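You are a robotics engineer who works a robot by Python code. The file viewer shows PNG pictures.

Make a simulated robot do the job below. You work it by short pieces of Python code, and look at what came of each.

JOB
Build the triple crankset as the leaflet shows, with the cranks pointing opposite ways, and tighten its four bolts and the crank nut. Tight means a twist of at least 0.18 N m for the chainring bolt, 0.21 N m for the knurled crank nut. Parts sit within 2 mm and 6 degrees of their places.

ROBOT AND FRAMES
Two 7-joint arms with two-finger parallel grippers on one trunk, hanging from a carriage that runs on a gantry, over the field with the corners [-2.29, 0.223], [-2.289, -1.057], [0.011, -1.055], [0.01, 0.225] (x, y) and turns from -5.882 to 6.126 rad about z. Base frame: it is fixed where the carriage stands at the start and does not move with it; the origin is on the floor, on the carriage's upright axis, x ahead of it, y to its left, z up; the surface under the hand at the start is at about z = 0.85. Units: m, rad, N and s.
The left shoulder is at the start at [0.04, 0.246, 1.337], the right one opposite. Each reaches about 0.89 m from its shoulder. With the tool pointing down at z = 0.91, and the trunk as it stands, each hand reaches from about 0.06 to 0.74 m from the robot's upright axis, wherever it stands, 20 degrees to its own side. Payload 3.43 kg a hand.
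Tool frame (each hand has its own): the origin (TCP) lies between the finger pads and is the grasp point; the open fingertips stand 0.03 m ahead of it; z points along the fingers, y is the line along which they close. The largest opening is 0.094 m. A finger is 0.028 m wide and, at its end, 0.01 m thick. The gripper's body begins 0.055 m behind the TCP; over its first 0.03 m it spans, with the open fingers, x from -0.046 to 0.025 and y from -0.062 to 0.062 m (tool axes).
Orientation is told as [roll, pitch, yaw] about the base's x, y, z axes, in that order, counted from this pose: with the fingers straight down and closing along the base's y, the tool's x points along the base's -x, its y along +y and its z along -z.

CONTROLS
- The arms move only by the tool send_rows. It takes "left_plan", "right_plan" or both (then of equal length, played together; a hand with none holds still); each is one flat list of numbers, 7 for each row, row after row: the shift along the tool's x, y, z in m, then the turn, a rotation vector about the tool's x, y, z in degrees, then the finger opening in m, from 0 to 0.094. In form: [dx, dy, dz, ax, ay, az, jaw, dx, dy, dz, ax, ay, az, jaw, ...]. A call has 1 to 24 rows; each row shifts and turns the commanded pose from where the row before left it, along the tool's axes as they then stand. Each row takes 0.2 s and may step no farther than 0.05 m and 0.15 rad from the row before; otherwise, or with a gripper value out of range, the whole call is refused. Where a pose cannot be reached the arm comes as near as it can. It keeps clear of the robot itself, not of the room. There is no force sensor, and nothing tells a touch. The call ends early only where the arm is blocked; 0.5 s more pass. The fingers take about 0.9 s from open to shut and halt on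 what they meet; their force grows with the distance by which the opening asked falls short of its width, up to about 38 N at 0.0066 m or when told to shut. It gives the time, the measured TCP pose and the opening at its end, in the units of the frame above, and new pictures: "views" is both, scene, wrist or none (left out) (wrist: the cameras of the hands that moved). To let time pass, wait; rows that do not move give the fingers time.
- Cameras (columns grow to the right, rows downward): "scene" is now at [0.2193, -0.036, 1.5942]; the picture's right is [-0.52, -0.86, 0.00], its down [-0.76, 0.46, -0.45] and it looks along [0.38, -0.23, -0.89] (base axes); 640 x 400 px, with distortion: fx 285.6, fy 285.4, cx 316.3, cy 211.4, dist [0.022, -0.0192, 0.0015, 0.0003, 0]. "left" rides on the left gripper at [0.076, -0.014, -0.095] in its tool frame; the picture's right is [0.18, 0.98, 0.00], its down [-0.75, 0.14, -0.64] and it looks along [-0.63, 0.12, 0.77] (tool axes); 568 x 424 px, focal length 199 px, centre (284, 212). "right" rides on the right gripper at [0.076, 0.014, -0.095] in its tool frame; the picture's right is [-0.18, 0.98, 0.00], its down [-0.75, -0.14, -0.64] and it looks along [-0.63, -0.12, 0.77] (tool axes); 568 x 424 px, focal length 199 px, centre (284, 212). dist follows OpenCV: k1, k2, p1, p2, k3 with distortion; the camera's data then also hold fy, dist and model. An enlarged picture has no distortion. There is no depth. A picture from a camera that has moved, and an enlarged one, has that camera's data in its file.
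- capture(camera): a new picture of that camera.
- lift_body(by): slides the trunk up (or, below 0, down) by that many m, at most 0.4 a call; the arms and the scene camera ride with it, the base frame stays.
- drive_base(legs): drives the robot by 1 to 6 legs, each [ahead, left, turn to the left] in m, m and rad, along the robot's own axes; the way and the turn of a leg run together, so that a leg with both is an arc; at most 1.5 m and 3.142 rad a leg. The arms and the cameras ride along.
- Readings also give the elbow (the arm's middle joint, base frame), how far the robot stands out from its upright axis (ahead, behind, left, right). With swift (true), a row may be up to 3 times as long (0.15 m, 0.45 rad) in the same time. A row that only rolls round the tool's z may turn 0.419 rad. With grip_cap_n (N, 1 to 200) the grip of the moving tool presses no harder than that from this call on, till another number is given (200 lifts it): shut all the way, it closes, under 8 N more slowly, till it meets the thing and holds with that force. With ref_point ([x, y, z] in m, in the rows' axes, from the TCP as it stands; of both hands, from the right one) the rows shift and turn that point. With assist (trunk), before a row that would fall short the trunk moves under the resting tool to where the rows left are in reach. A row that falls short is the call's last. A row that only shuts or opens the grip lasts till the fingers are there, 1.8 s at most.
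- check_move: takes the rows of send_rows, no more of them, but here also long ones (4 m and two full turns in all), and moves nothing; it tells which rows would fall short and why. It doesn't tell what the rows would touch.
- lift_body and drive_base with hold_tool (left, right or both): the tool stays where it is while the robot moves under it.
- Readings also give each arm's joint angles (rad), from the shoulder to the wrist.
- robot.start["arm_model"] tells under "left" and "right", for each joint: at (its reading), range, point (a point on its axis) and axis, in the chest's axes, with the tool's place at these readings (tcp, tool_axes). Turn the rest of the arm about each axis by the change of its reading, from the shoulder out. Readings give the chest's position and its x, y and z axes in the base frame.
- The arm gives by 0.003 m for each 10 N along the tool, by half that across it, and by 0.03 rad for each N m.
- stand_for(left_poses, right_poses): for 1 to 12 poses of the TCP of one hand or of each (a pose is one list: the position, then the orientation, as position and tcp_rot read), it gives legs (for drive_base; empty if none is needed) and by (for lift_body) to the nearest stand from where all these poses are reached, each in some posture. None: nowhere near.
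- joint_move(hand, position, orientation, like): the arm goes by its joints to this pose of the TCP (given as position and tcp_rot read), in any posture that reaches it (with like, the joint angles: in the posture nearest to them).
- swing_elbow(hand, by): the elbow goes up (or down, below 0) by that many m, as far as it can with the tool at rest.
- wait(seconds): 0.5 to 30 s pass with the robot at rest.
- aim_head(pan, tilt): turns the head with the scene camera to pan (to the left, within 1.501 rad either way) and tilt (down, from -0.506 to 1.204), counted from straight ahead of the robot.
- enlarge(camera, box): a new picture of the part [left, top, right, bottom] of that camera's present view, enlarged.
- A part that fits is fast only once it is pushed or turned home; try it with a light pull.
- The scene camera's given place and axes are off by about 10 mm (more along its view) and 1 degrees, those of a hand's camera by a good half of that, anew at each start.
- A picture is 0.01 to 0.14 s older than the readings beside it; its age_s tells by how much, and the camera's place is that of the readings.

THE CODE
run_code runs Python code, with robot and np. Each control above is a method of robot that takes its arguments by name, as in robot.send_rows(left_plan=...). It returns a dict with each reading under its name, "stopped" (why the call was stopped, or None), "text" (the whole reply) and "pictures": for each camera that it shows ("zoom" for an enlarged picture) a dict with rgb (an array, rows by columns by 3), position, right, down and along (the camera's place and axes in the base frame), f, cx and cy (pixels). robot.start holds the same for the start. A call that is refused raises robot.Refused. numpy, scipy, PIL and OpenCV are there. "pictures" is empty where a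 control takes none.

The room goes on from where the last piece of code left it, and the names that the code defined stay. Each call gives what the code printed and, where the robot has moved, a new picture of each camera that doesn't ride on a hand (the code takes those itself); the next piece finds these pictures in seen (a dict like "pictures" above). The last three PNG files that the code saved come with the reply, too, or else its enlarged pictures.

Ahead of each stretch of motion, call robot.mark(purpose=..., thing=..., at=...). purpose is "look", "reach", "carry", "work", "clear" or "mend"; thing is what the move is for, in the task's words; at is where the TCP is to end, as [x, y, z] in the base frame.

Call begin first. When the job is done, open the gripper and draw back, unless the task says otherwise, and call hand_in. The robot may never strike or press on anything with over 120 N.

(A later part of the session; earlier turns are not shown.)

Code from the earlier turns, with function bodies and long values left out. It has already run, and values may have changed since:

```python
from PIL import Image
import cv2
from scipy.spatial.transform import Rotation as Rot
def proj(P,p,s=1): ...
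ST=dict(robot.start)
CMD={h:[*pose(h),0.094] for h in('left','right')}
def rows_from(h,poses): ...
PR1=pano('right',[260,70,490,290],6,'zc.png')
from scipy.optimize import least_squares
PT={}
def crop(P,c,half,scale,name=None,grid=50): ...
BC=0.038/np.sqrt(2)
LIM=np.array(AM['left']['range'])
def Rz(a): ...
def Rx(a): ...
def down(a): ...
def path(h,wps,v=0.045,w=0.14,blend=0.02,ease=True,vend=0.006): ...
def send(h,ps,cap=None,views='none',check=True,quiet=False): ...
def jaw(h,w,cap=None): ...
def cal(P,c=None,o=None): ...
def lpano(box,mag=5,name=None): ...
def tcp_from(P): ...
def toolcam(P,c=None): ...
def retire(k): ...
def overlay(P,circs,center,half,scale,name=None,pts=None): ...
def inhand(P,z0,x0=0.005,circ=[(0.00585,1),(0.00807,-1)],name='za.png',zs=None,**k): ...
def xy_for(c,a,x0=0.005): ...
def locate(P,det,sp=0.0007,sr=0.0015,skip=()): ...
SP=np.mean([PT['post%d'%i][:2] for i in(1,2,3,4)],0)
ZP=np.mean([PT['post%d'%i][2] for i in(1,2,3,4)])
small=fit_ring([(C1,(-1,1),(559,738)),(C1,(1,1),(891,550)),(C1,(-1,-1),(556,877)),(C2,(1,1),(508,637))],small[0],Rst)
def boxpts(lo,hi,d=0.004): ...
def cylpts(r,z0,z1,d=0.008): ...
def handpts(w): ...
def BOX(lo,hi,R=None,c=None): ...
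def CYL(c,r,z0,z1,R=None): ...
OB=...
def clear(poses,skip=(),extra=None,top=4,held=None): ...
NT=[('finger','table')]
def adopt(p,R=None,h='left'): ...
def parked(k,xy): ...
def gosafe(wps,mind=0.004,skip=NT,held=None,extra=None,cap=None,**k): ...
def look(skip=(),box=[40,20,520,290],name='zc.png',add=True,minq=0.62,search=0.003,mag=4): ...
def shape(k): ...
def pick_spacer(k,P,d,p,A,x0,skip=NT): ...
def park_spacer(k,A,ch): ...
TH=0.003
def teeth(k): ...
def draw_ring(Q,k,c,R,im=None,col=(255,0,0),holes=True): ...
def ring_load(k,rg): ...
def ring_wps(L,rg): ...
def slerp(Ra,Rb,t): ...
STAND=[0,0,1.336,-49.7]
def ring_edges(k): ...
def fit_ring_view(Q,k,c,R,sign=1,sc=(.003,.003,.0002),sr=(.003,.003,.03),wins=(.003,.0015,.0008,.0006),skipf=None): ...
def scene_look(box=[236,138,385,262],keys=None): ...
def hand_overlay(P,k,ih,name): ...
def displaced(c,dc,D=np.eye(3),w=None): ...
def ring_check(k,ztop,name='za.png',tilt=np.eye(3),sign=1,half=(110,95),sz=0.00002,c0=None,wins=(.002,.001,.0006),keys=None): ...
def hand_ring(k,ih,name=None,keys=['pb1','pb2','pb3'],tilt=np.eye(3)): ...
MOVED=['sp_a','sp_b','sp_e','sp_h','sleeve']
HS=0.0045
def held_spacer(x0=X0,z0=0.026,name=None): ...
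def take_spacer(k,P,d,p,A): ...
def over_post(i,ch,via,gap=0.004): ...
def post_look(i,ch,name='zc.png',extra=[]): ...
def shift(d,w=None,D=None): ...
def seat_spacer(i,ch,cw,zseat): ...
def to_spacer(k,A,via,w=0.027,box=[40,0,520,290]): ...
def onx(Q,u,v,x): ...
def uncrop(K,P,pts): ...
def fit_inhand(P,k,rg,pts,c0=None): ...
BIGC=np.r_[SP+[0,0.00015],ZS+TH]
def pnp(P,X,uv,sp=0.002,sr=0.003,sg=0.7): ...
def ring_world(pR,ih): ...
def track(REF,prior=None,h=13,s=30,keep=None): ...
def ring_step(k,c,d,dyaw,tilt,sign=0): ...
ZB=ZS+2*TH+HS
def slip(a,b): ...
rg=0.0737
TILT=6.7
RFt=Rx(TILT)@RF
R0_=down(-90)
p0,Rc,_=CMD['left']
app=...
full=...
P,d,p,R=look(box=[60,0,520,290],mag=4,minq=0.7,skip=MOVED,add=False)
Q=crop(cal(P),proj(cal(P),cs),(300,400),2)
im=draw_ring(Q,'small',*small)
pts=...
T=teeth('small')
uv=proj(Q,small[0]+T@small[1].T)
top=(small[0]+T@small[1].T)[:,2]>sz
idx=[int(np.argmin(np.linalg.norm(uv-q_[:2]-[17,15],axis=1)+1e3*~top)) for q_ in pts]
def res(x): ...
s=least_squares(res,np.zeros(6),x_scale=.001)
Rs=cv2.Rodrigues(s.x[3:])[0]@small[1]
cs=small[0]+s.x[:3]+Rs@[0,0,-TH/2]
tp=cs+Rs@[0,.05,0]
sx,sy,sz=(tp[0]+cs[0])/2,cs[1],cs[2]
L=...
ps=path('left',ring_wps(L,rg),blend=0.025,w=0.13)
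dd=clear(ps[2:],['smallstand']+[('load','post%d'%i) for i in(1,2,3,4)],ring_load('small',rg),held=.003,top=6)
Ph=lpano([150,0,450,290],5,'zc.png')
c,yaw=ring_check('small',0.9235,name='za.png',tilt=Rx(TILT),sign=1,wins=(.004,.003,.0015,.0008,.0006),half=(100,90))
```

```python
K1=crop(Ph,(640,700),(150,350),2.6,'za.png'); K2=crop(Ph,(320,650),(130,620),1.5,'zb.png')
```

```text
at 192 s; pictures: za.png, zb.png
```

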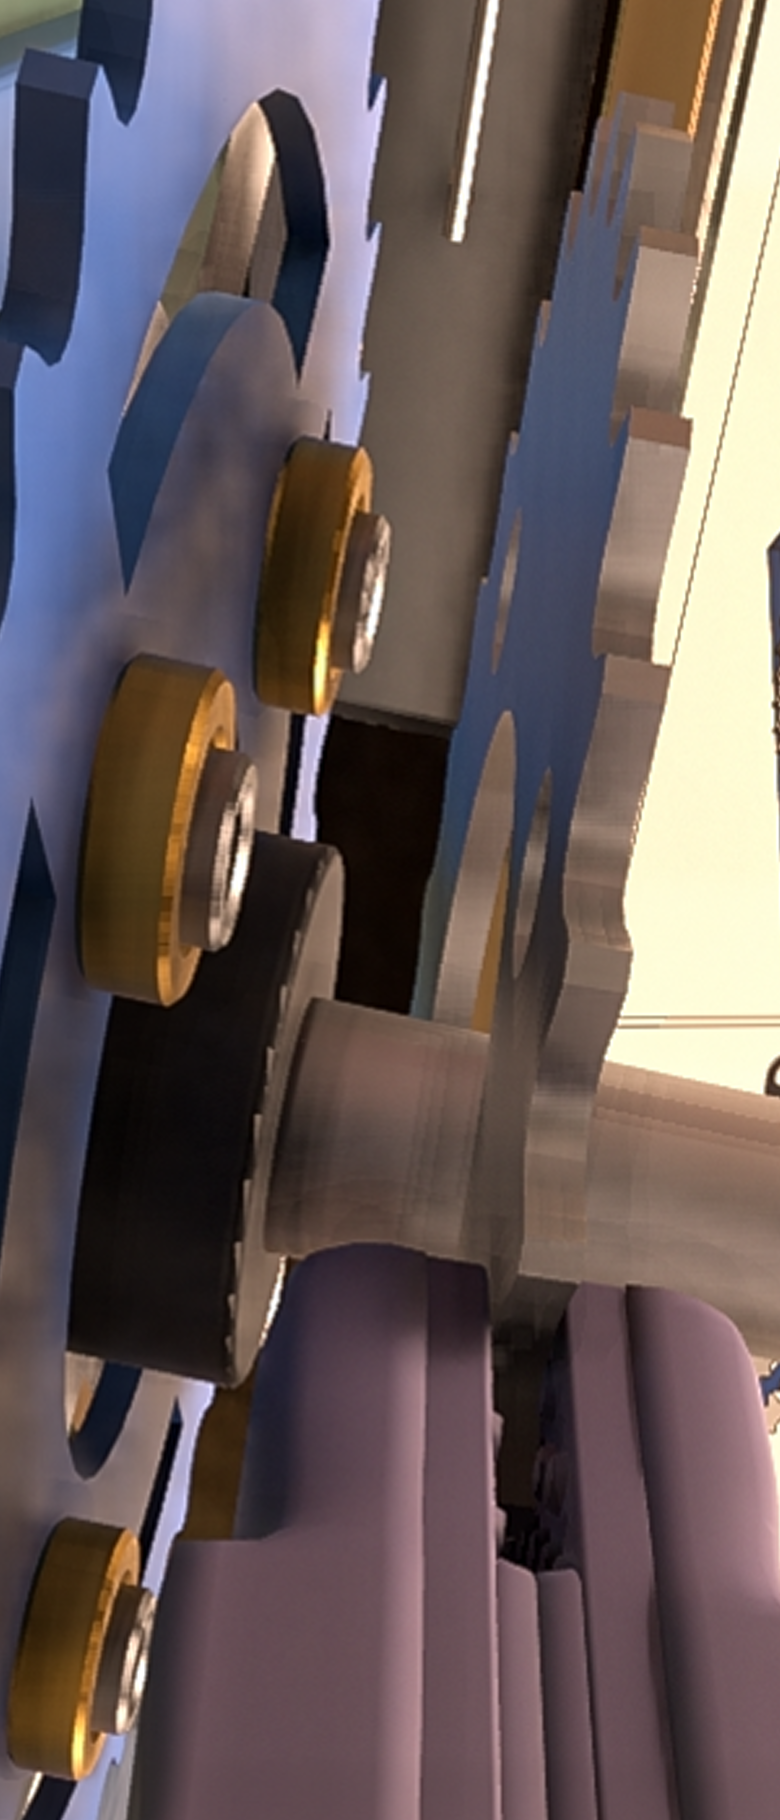

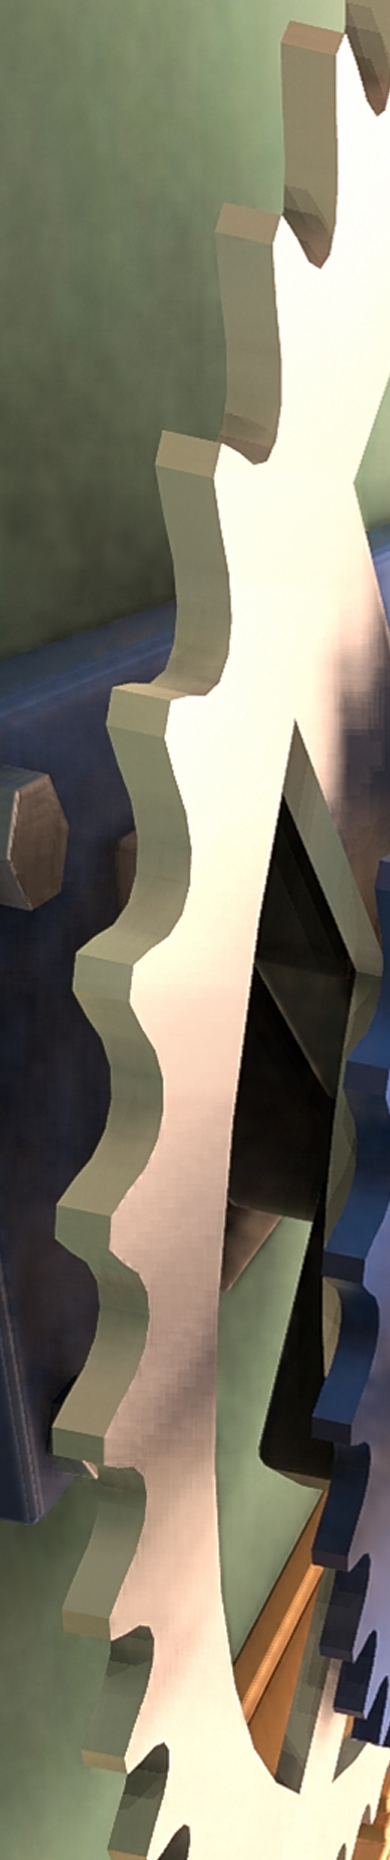

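```python
gp=uncrop(K2,Ph,[(340,44,284,32),(277,226,220,218),(217,460,159,448),(167,717,110,705),(133,978,75,970),(111,1227,57,1220),(103,1450,53,1440),(110,1626,63,1618),(126,1762,84,1756)]).reshape(-1,2,2)
Tb=BIGC+teeth('big');uvb=proj(cal(Ph),Tb);i0=int(np.argmin(np.linalg.norm(uvb-gp[4,0],axis=1)+1e3*(Tb[:,1]<SP[1])));print(i0,uvb[i0],gp[4,0])
idx=[i0-4+j for j in range(9)]
X=np.vstack([Tb[idx],Tb[idx]-[0,0,TH],PT['post4'],PT['post1'],PT['post2'],PT['spin']]);uv=np.vstack([gp[:,0],gp[:,1],uncrop(K1,Ph,[(372,593),(236,851),(135,1660)]),[(1210,914)]])
pR=pnp(Ph,X,uv);REF=(Ph,X)
bp=uncrop(K1,Ph,[(566,967,630,976),(605,672,667,682),(629,421,690,432),(640,238,697,243),(637,131,690,137)]).reshape(-1,4)
ihb=fit_inhand(Ph,'small',rg,bp)
ih=(ihb[0]+ihb[1]@[0,0,-TH],ihb[1]@Rx(180)@Rz(180))
c2,Rw=ring_world(pR,ih)
Qh=cal(Ph)
for (i,j),u in zip([(1,-1),(1,1)],uncrop(K1,Ph,[(507,592),(533,876)])): print(proj(Qh,c2+Rw@[i*BC,j*BC,-TH]),u)
c,yaw=ring_check('small',c2[2],name='za.png',tilt=Rx(np.degrees(Rot.from_matrix(Rw).as_rotvec()[0])),sign=1,c0=c[:2],half=(100,90))
```

```text
8 [307.3515 699.5299] [278.6667 682.    ]
  true tcp [ 0.6241 -0.0893  0.9321] - cmd mm [ 0.39 -2.38  1.48] deg [ 0.05 -0.21  0.12] res px [0.7 2.4 0.5 0.9 2.9 2.7 1.2 0.9 1.1 1.  1.4 1.  0.7 0.5 0.8 1.2 0.5 1.1 1.  1.7 1.1 3.3]
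  in hand: teeth [23, 24, 25, 26, 27] shift mm [ 0.93 -0.33 -1.56] deg [ 0.19 -0.45 -0.59] rms 0.8
  ring by hand cam mm [ 1.53 -0.96] top z 0.9248 deg [ 6.94  0.41 -0.28] hole bottoms over posts mm [np.float64(9.7), np.float64(9.3), np.float64(16.2), np.float64(15.8)]
[686.466  580.8911] [685.     577.6923]
[695.1084 688.3366] [695.     686.9231]
  scene off [-0.   0.5  0.1 -0.1  0.1 -0.1]
  marks {'pb4': 0.1, 'spin': 0.1, 't1': 0.1, 't2': 0.0, 't3': 0.1, 'keyh': 0.1, 'crhole': 0.1, 'cupA': 0.2, 'cupB': 0.1}
  ring fit n 149 inliers 145 shift mm [-0.87  0.03 -0.  ] deg [0.   0.54 0.25]
  ring - posts mm [ 1.17 -3.02] z 0.9248 yaw 0.25
at 192 s; pictures: za.png
```

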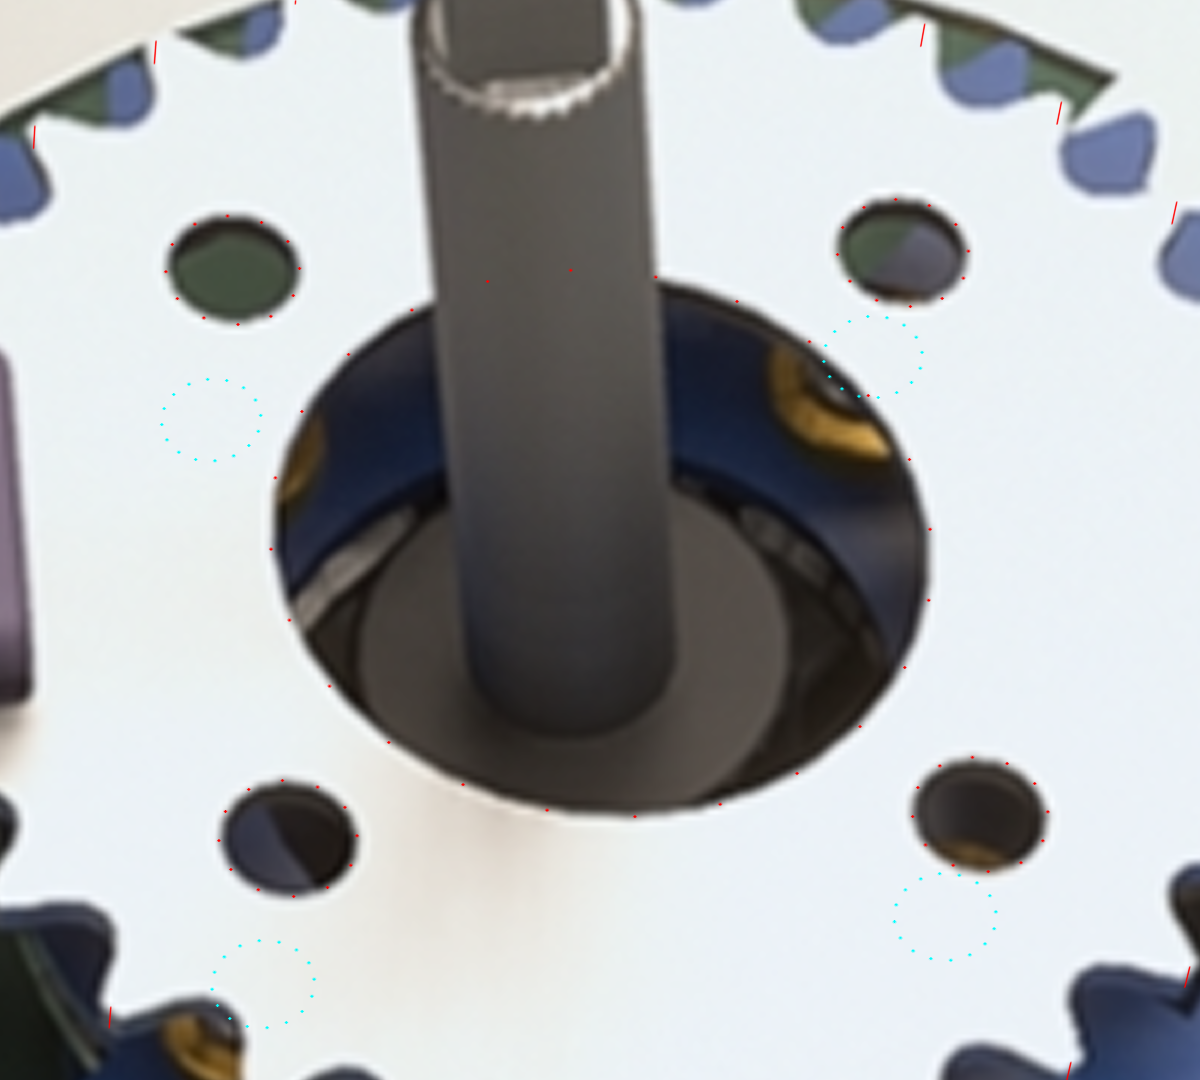

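```python
S,Qs=scene_look()
cS,RS=fit_ring_view(Qs,'small',c,Rx(6.9),sign=1,sc=(.005,.005,.00002),sr=(.02,.02,.03),wins=(.001,.0006))
HC=np.array([[i*BC,j*BC,0] for j in(-1,1) for i in(-1,1)]+[[0,0,0]]);us=proj(Qs,cS+HC@RS.T)
Tt=teeth('small');ii=[int(np.argmin(np.linalg.norm(proj(Qh,c2+Tt@Rw.T)-b[2:],axis=1)+1e3*(Tt@[.076,.17,0]<0))) for b in bp];print(ii)
XH=np.vstack([Tt[ii]-[0,0,TH],Tt[ii],[BC,-BC,-TH],[BC,BC,-TH]]);uh=np.vstack([bp[:,:2],bp[:,2:],uncrop(K1,Ph,[(507,592),(533,876)])])
def res(x):
    R_=cv2.Rodrigues(x[3:])[0]@Rw;cc=c2+x[:3]
    return np.r_[(proj(Qs,cc+HC@R_.T)-us).ravel()/0.15,(proj(Qh,cc+XH@R_.T)-uh).ravel()/1.0]
s=least_squares(res,np.zeros(6),x_scale=.001);print(s.fun.round(1))
c=c2+s.x[:3];Rw=cv2.Rodrigues(s.x[3:])[0]@Rw
ih=(pR[1].T@(c-pR[0]),pR[1].T@Rw@Rz(180));c2,Rw=ring_world(pR,ih);print(ih[0])
```

```text
scene off [ 0.   0.5  0.1 -0.1  0.1 -0.1]
  marks {'pb4': 0.1, 'spin': 0.1, 't1': 0.0, 't2': 0.0, 't3': 0.1, 'crhole': 0.2, 'cupA': 0.2, 'cupB': 0.1}
  ring fit n 149 inliers 148 shift mm [ 0.02  0.   -0.  ] deg [0.26 0.5  0.3 ]
[4, 3, 2, 1, 0]
[-0.4  0.7 -0.  -0.7  0.1  0.2  0.3 -1.2 -0.  -0.2  0.3 -1.6 -0.7  0.7 -0.6  0.7 -1.  -0.5 -1.2 -1.5  0.4 -1.   0.2  1.3  0.1  1.1  0.2  2.2  0.2
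  0.7  0.6 -0.6  0.1 -0.6]
  ring by hand cam mm [ 1.41 -3.03] top z 0.9245 deg [7.22 0.29 0.26] hole bottoms over posts mm [np.float64(9.2), np.float64(9.0), np.float64(16.0), np.float64(15.7)]
[0.0008 0.0011 0.0742]
at 192 s; pictures: 1231_zoom.png, 1232_zoom.png, 1233_zoom.png
```

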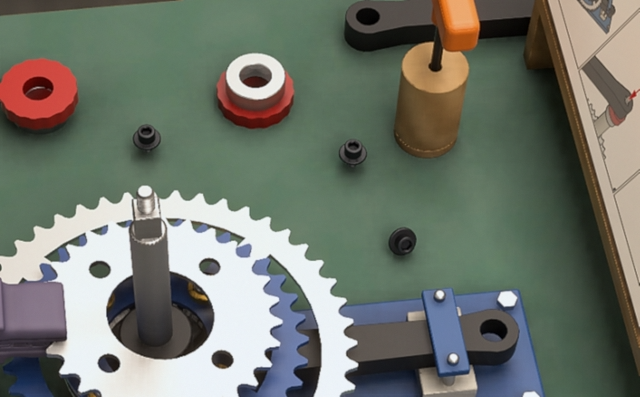

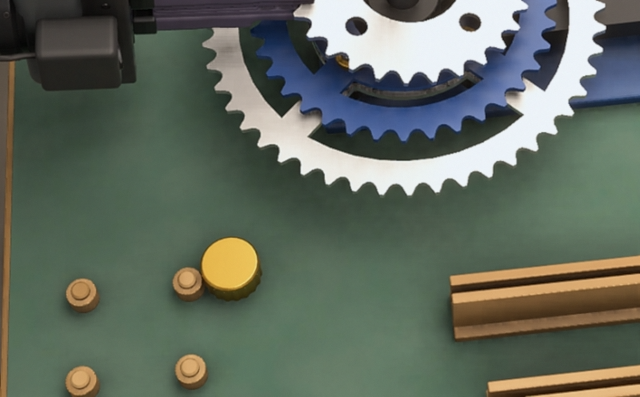

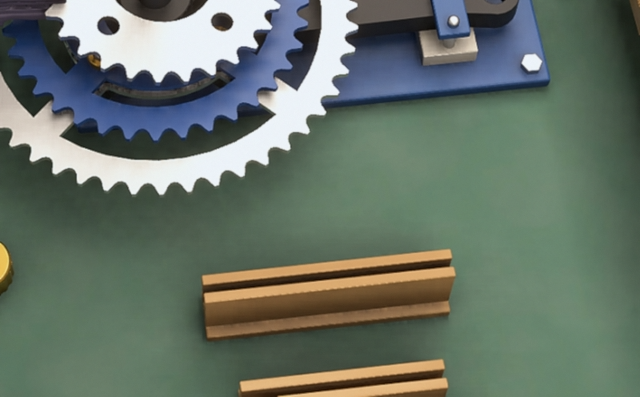

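```python
def ring_meas():
    P1,pR=track(REF);c2,Rw=ring_world(pR,ih)
    c,yaw=ring_check('small',c2[2],tilt=Rx(np.degrees(Rot.from_matrix(Rw).as_rotvec()[0])),sign=1,half=(80,75),c0=c2[:2])
    crop(P1,(620,680),(110,220),3.5,'zb.png');return c,yaw,P1,pR
send('left',[displaced(c,[-.0014*a,.0025*a,-z],Rz(-0.25*a)) for a,z in((.6,.002),(1,.0045),(1,.0062),(1,.007))])
c,yaw,P1,pR=ring_meas()
```

```text
left t 193.2 pos [ 0.6237 -0.0861  0.9223] rpy deg [  83.4    0.1 -180. ] w 0.0025 | err mm [ 1.1 -1.7 -1.3] deg [-0.07 -0.06  0.28] q [0.84, 1.183, -2.07, 1.307, 1.068, 0.497, -0.077] stop None
  true tcp [ 0.6224 -0.0864  0.9242] - cmd mm [-0.22 -2.03  0.64] deg [ 0.15 -0.23  0.26] res px [ 0.7  1.1  0.2  0.6  2.5  0.5  1.1  0.2  0.5  2.  40.2  1.3  0.5  0.3  0.6  1.7  1.3]
  ring by hand cam mm [-0.4  -0.17] top z 0.9165 deg [7.33 0.27 0.15] hole bottoms over posts mm [np.float64(1.2), np.float64(0.9), np.float64(8.0), np.float64(7.8)]
  scene off [ 0.   0.5  0.1 -0.2  0.   0. ]
  marks {'pb3': 0.1, 'pb4': 0.1, 'spin': 0.1, 't1': 0.1, 't2': 0.0, 't3': 0.1, 't4': 0.2, 'keyh': 0.1, 'crhole': 0.2, 'cupA': 0.2, 'cupB': 0.1}
  ring fit n 145 inliers 136 shift mm [-0.14 -0.36 -0.  ] deg [0.   0.01 0.3 ]
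  ring - posts mm [-0.54 -0.53] z 0.9165 yaw 0.3
at 193 s; pictures: scene, za.png, zb.png
```

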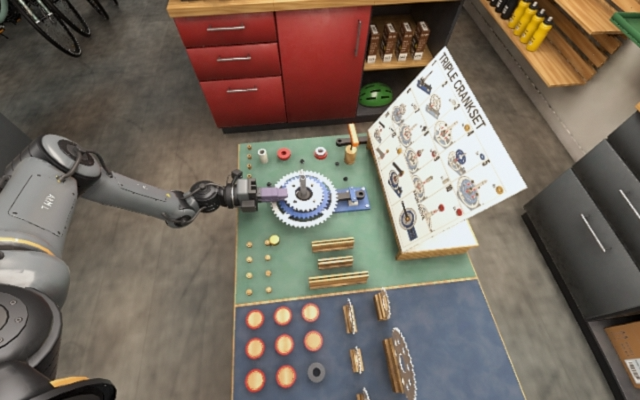

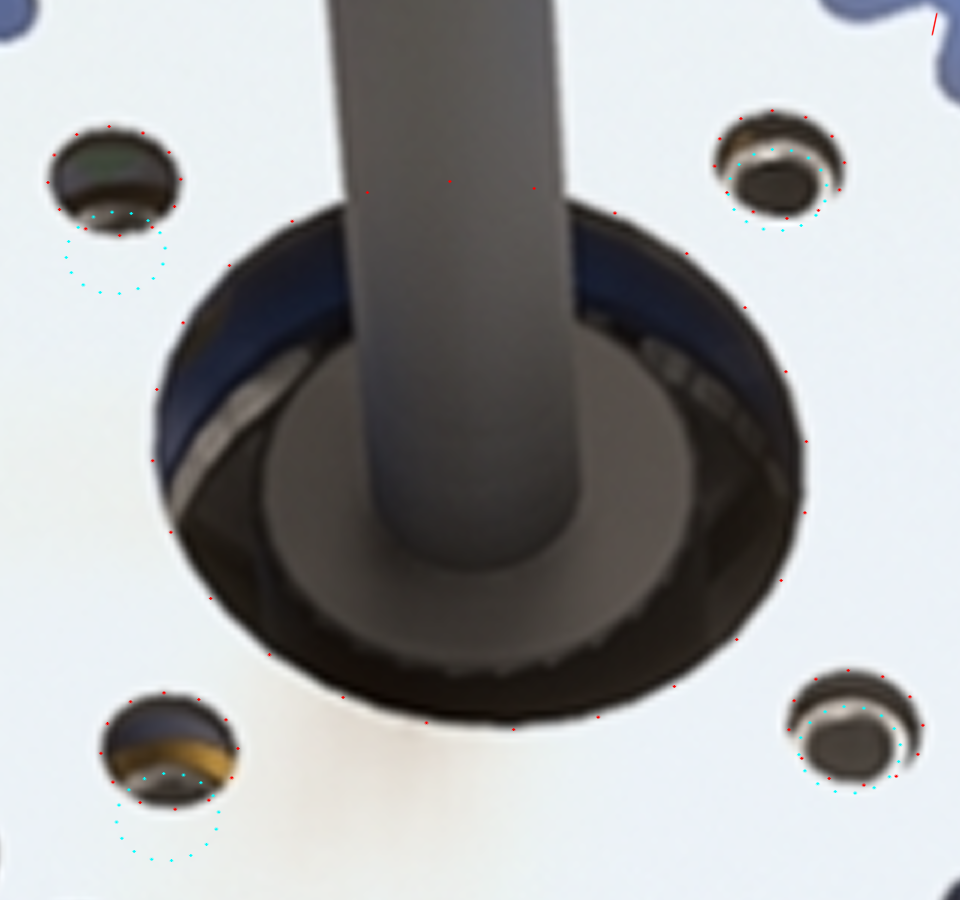

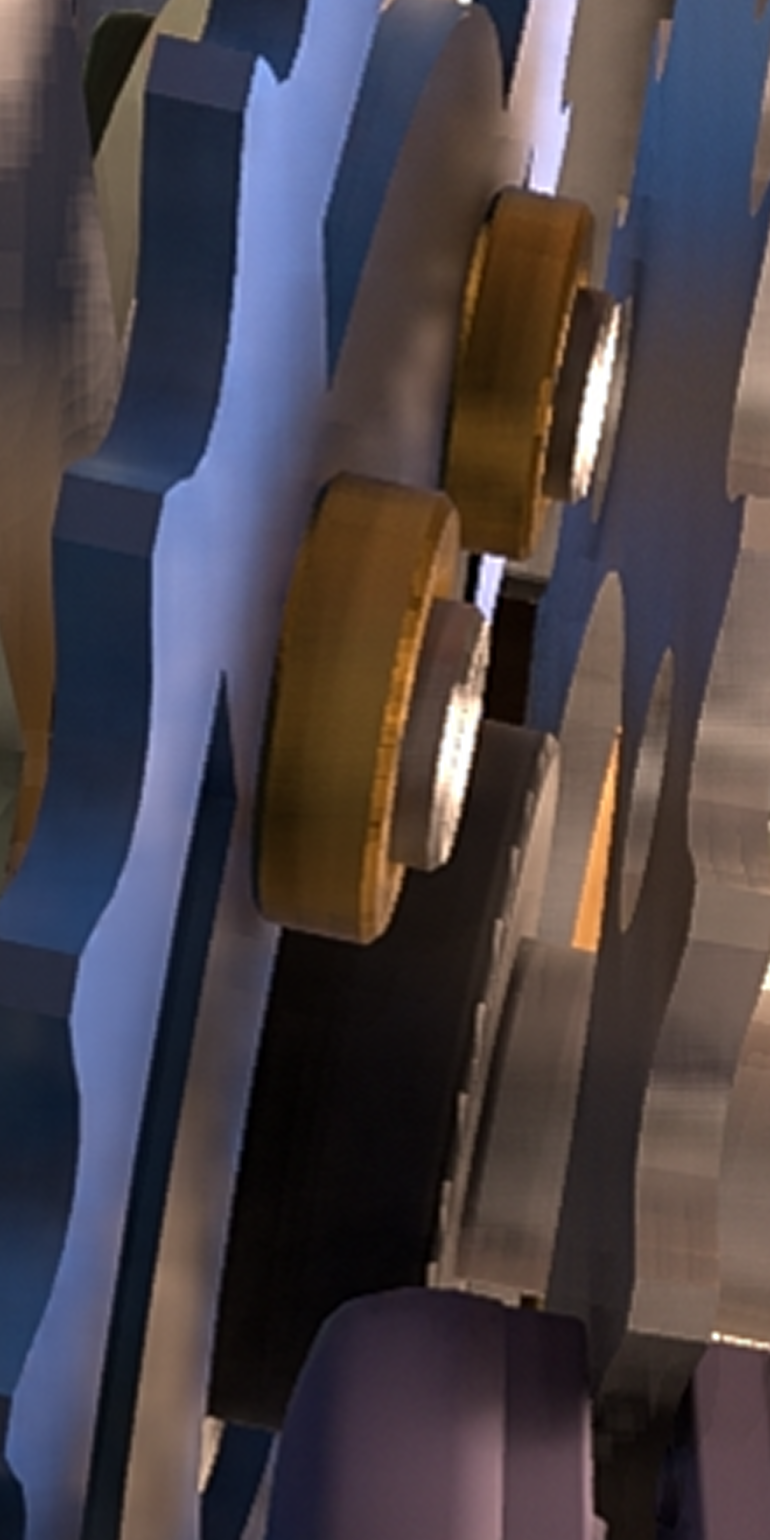

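```python
send('left',[displaced(c,[.0006,0,-z],Rz(-0.15)) for z in(.0003,.0013,.0024)])
c,yaw,P1,pR=ring_meas()
```

```text
left t 194.1 pos [ 0.626  -0.0863  0.9214] rpy deg [ 83.3   0.2 179.5] w 0.0025 | err mm [ 2.6 -1.9  0.2] deg [ 0.05 -0.17 -0.09] q [0.834, 1.178, -2.066, 1.29, 1.072, 0.511, -0.066] stop None
  true tcp [ 0.6237 -0.0865  0.923 ] - cmd mm [ 0.3  -2.14  1.77] deg [ 0.17 -0.28  0.09] res px [ 0.9  0.9  0.4  0.9  0.6  0.9  0.6  3.2  6.8  3.  43.8  1.7  0.6  0.6  0.5 31.6  3.   1.1]
  ring by hand cam mm [ 0.51 -0.28] top z 0.9152 deg [ 7.34  0.19 -0.17] hole bottoms over posts mm [np.float64(-0.1), np.float64(-0.3), np.float64(6.7), np.float64(6.5)]
  scene off [-0.1  0.5  0.2 -0.2 -0.  -0. ]
  marks {'pb4': 0.1, 'spin': 0.1, 't1': 0.1, 't2': 0.0, 't3': 0.1, 't4': 0.2, 'keyh': 0.1, 'crhole': 0.1, 'cupA': 0.2, 'cupB': 0.1}
  ring fit n 141 inliers 135 shift mm [-0.4  -0.25 -0.  ] deg [ 0.    0.01 -0.26]
  ring - posts mm [ 0.11 -0.52] z 0.9152 yaw -0.26
at 194 s; pictures: scene, za.png, zb.png
```

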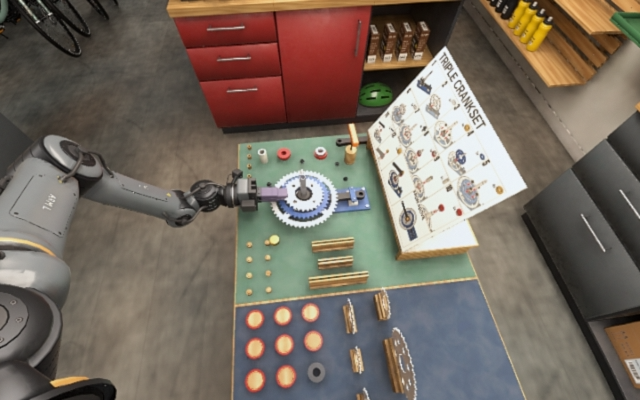

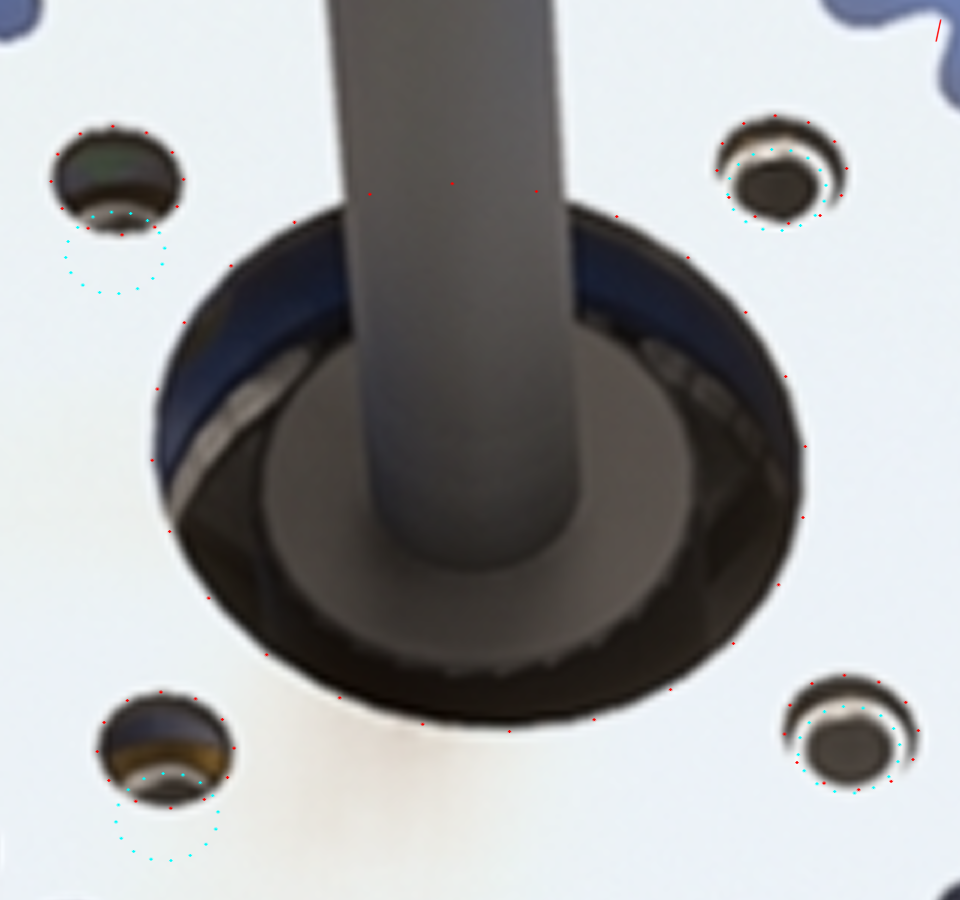

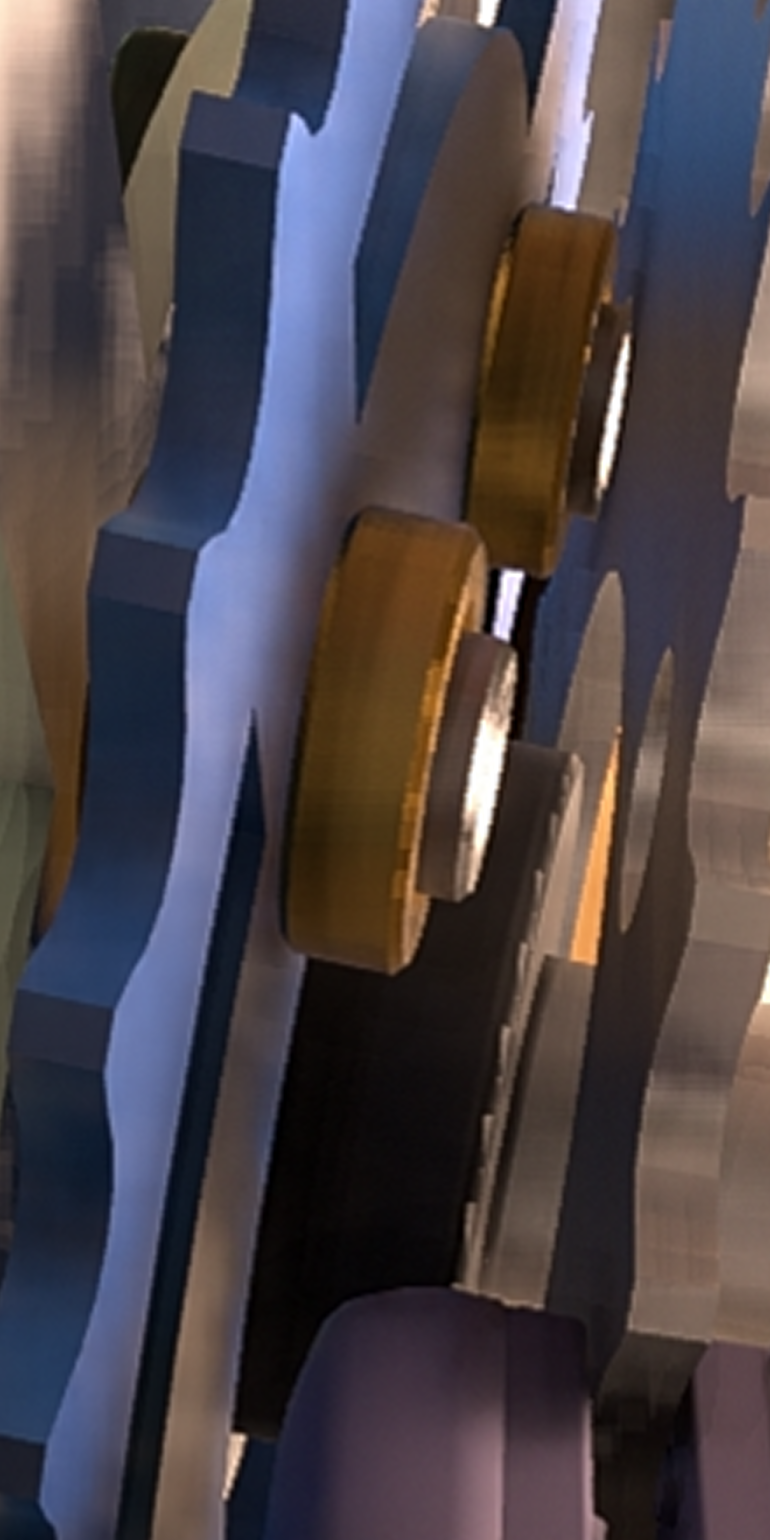

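```python
cf=np.r_[SP[0],SP[1]-BC,ZP]
send('left',[displaced(cf,[0,0,-z],Rx(-a)) for z,a in((.0007,0),(.0014,.3),(.0017,.7))])
c,yaw,P1,pR=ring_meas();crop(P1,(610,820),(130,330),2.6,'zb.png')
clear([(pR[0],pR[1],0.003)],['smallstand'],top=4)
```

```text
left t 195.0 pos [ 0.6261 -0.084   0.9204] rpy deg [ 84.1   0.1 179.6] w 0.0025 | err mm [2.7 0.3 2.2] deg [-0.11 -0.11 -0.04] q [0.808, 1.159, -2.051, 1.26, 1.103, 0.515, -0.047] stop None
  true tcp [ 0.6237 -0.0857  0.9209] - cmd mm [ 0.27 -1.41  2.61] deg [ 0.23 -0.06 -0.63] res px [ 2.3  0.7  1.2  3.1  2.3  3.8 18.7  1.8  0.5  1.2  0.2  2.5 21.4  4.7]
  ring by hand cam mm [-0.48  0.51] top z 0.9139 deg [ 6.7   0.37 -0.9 ] hole bottoms over posts mm [np.float64(-1.0), np.float64(-1.4), np.float64(5.2), np.float64(4.8)]
  scene off [ 0.   0.5  0.1 -0.2  0.1 -0. ]
  marks {'pb4': 0.1, 'spin': 0.1, 't1': 0.1, 't2': 0.0, 't3': 0.1, 't4': 0.1, 'crhole': 0.2, 'cupA': 0.2, 'cupB': 0.1}
  ring fit n 139 inliers 133 shift mm [ 0.61 -1.25 -0.  ] deg [-0.    0.01 -0.16]
  ring - posts mm [ 0.13 -0.74] z 0.9139 yaw -0.16
  clearance mm: finger/blueseat 1.7@0, finger/bigseat 9.1@0, finger/spacer2 14.3@0, finger/spacer1 14.4@0
at 195 s; pictures: scene, za.png, zb.png
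```

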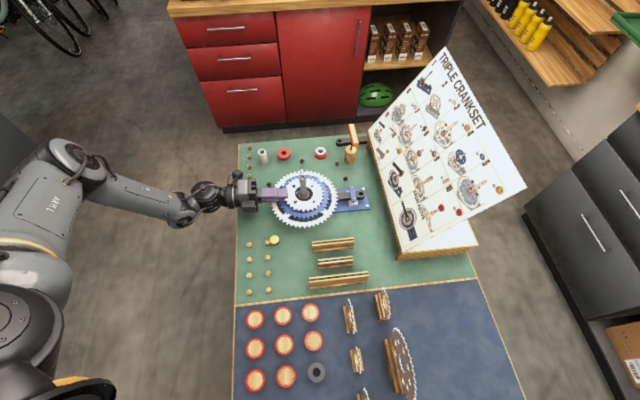

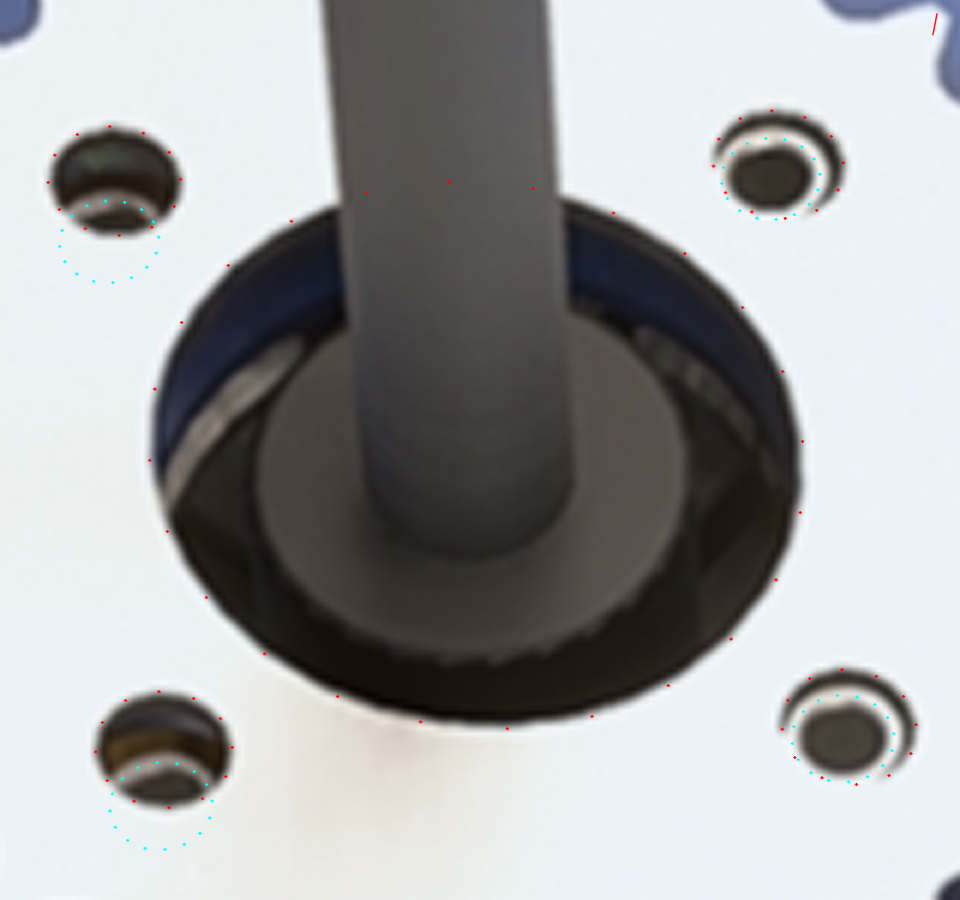

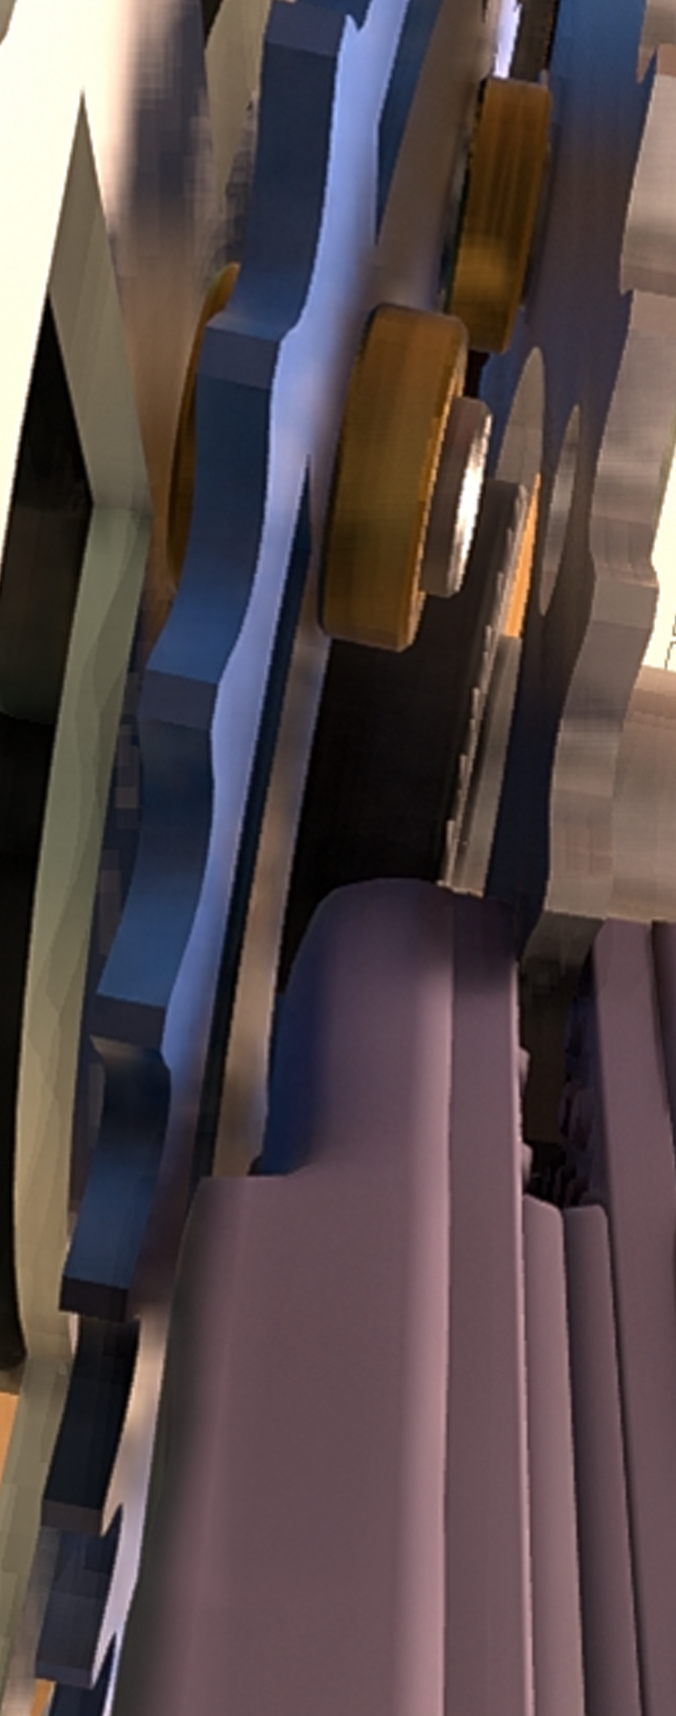

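```python
robot.mark(purpose='clear',thing='small chainring',at=[float(SP[0]),-0.06,0.922])
send('left',[shift([0,0,0],0.006)]+[shift([0,y,z],0.006) for y,z in((.001,.001),(.004,.0016),(.008,.0018),(.012,.0018),(.016,.0018),(.02,.002),(.025,.0025))])
P1=lpano([150,0,450,290],5);crop(P1,(610,720),(200,330),2.2,'zb.png')
ZR=ZB+HS+TH
c,yaw=ring_check('small',ZR,sign=1,half=(80,75))
```

```text
left t 197.3 pos [ 0.6265 -0.0604  0.923 ] rpy deg [ 84.1   0.1 179.7] w 0.0063 | err mm [ 3.1 -1.1  2.3] deg [-0.11 -0.11  0.08] q [0.775, 1.196, -2.044, 1.262, 1.143, 0.543, -0.03] stop None
  scene off [-0.1  0.5  0.1 -0.1  0.1 -0.1]
  marks {'spin': 0.1, 't1': 0.1, 't2': 0.0, 't3': 0.1, 't4': 0.1, 'crhole': 0.2, 'cupA': 0.1, 'cupB': 0.1}
  ring fit n 124 inliers 117 shift mm [ 0.5   0.34 -0.  ] deg [-0.    0.    0.05]
  ring - posts mm [0.5  0.34] z 0.9095 yaw 0.05
at 197 s; pictures: scene, zb.png, za.png
```

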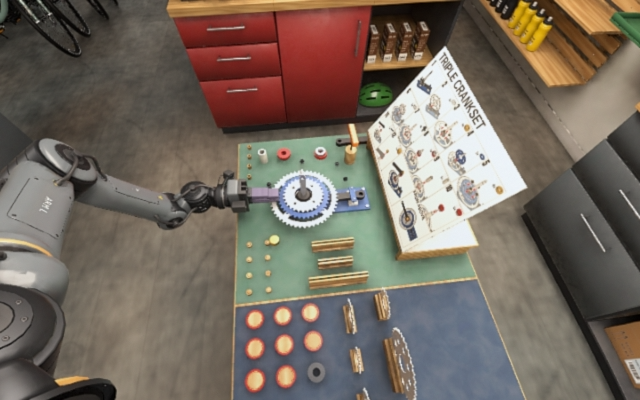

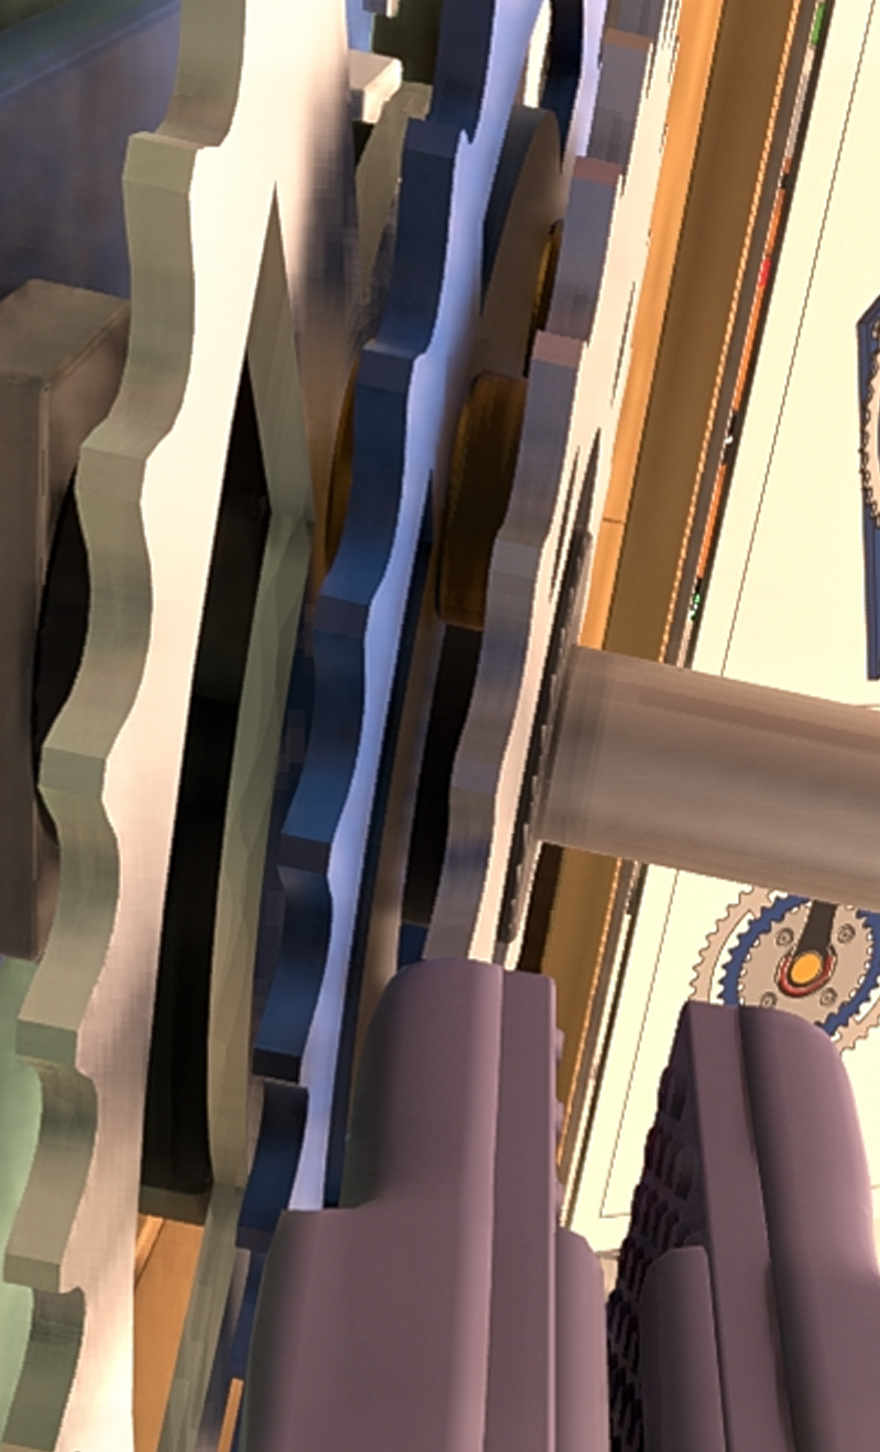

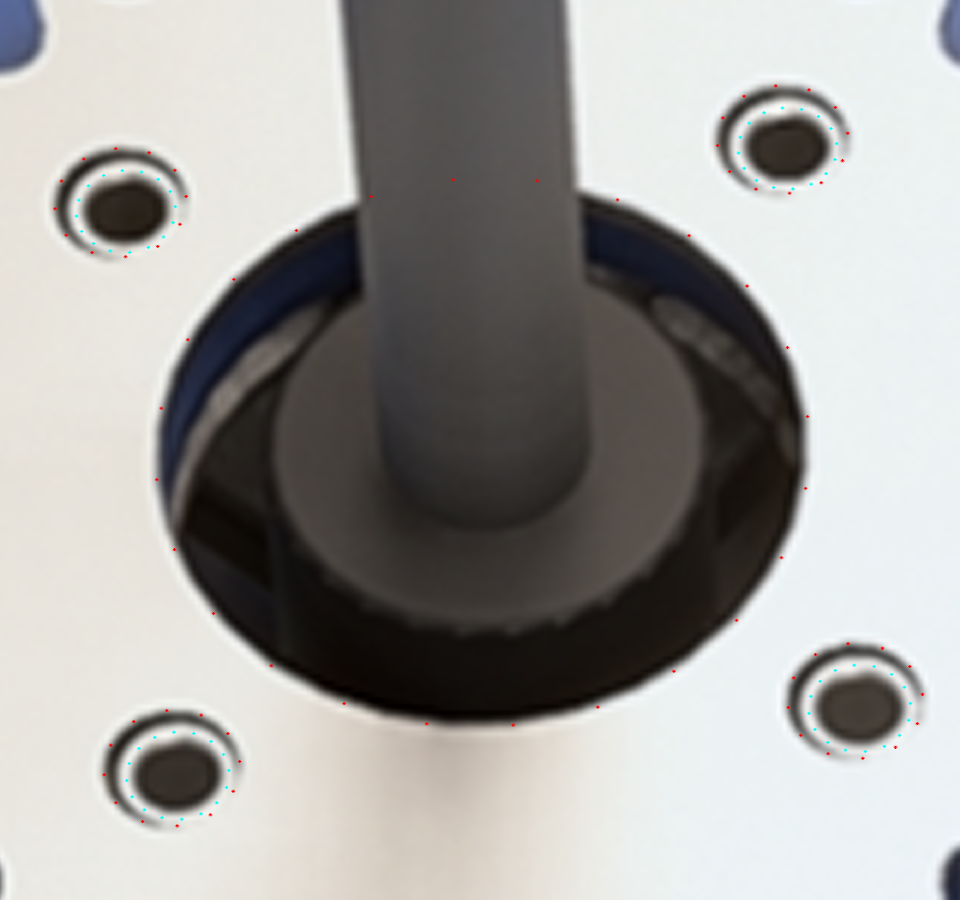

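```python
OB['smallseat']=CYL(SP,.059,ZR-TH,ZR)
PW=lpano([0,0,568,300],3,'zc.png')
```

```text
at 197 s; pictures: zc.png
```

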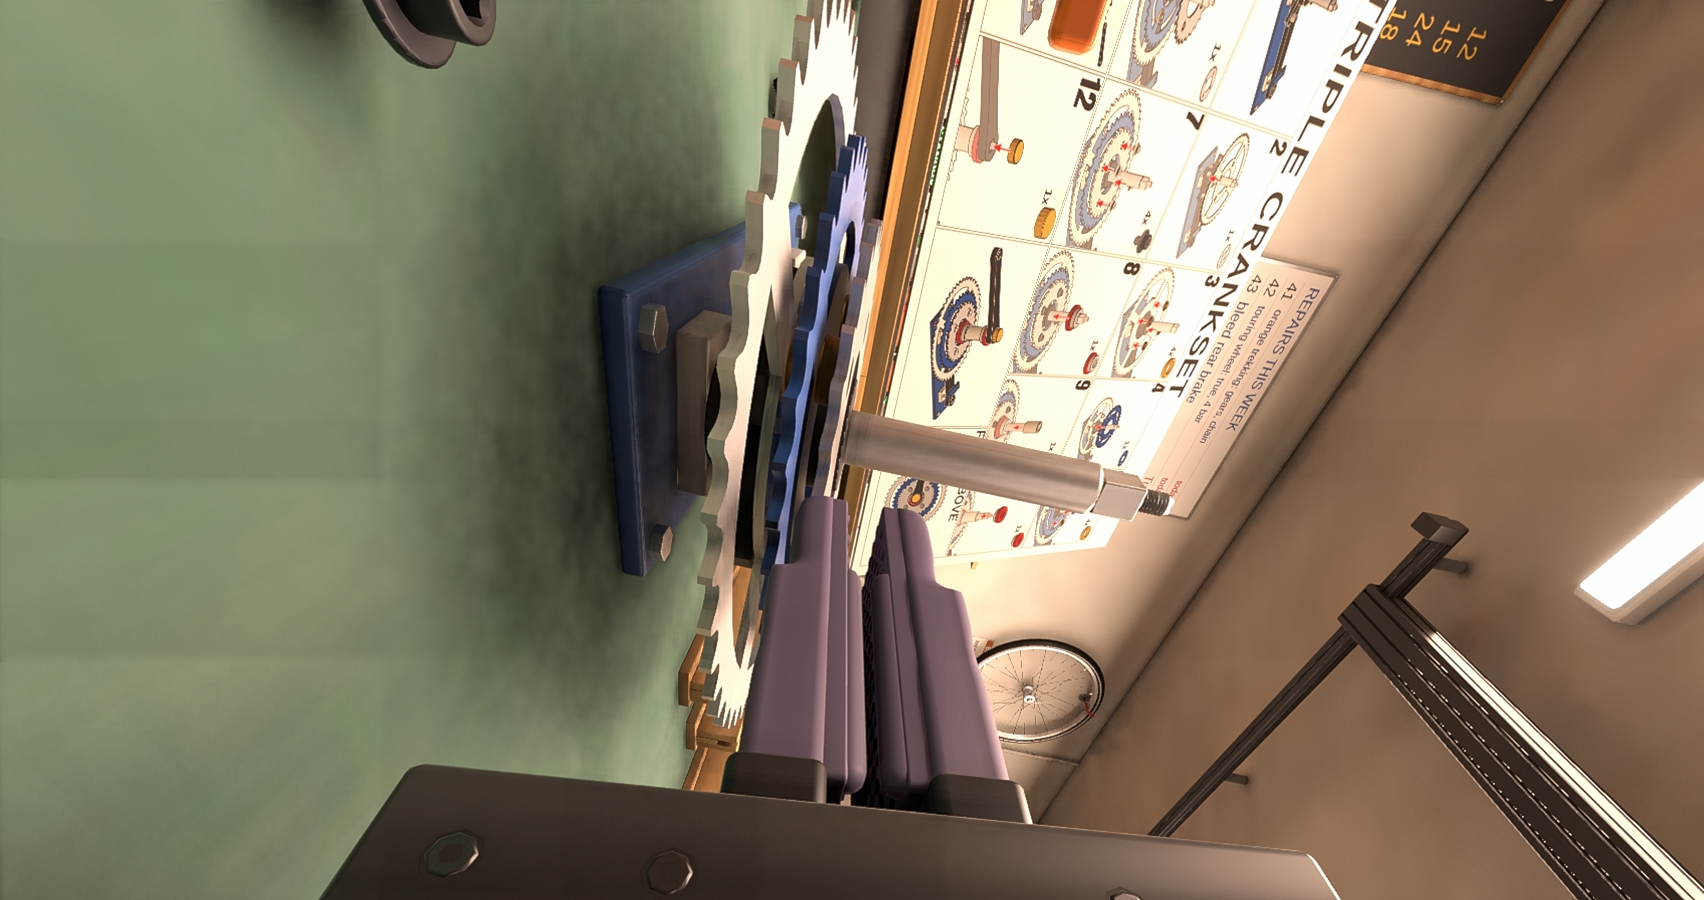

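```python
print({k:ST[k] for k in ['robot x, y, heading','stands out','chest position','head pan, tilt','right_elbow','left_elbow','trunk travel left (down, up)','right_position','right_tcp_rot']},STAND)
print(seen['scene']['position'],LIM)
r=robot.capture(camera='right');Image.fromarray(cv2.resize(r['pictures']['right']['rgb'],None,fx=2,fy=2,interpolation=cv2.INTER_CUBIC)).save('za.png')
Image.fromarray(cv2.resize(robot.start['pictures']['scene']['rgb'],None,fx=2,fy=2,interpolation=cv2.INTER_CUBIC)).save('zb.png')
Image.fromarray(cv2.resize(PR1['rgb'],None,fx=0.8,fy=0.8)).save('zc.png');print(PR1['position'],PR1['along'])
```

```text
{'robot x, y, heading': [-0.001, 0.0012, -0.865], 'stands out': [0.483, 0.094, 0.624, 0.626], 'chest position': [-0.0001, -0.0, 1.3345], 'head pan, tilt': [0.752, 1.051], 'right_elbow': [-0.356, -0.4285, 1.4715], 'left_elbow': [0.5064, 0.2577, 1.2145], 'trunk travel left (down, up)': [-0.647, 0.134], 'right_position': [-0.0632, -0.4335, 1.2092], 'right_tcp_rot': [0.0, 0.001, -0.867]} [0, 0, 1.336, -49.7]
[ 0.1769 -0.1307  1.5951] [[-1.1519  2.9671]
 [-0.4014  2.5656]
 [-2.5656  2.5656]
 [ 0.0349  2.5133]
 [-1.4661  1.4661]
 [-2.0071  2.0071]
 [-3.002   3.002 ]]
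[ 0.2149 -0.3118  1.3057] [ 0.6326 -0.1159 -0.7657]
at 197 s; pictures: za.png, zb.png, zc.png
```

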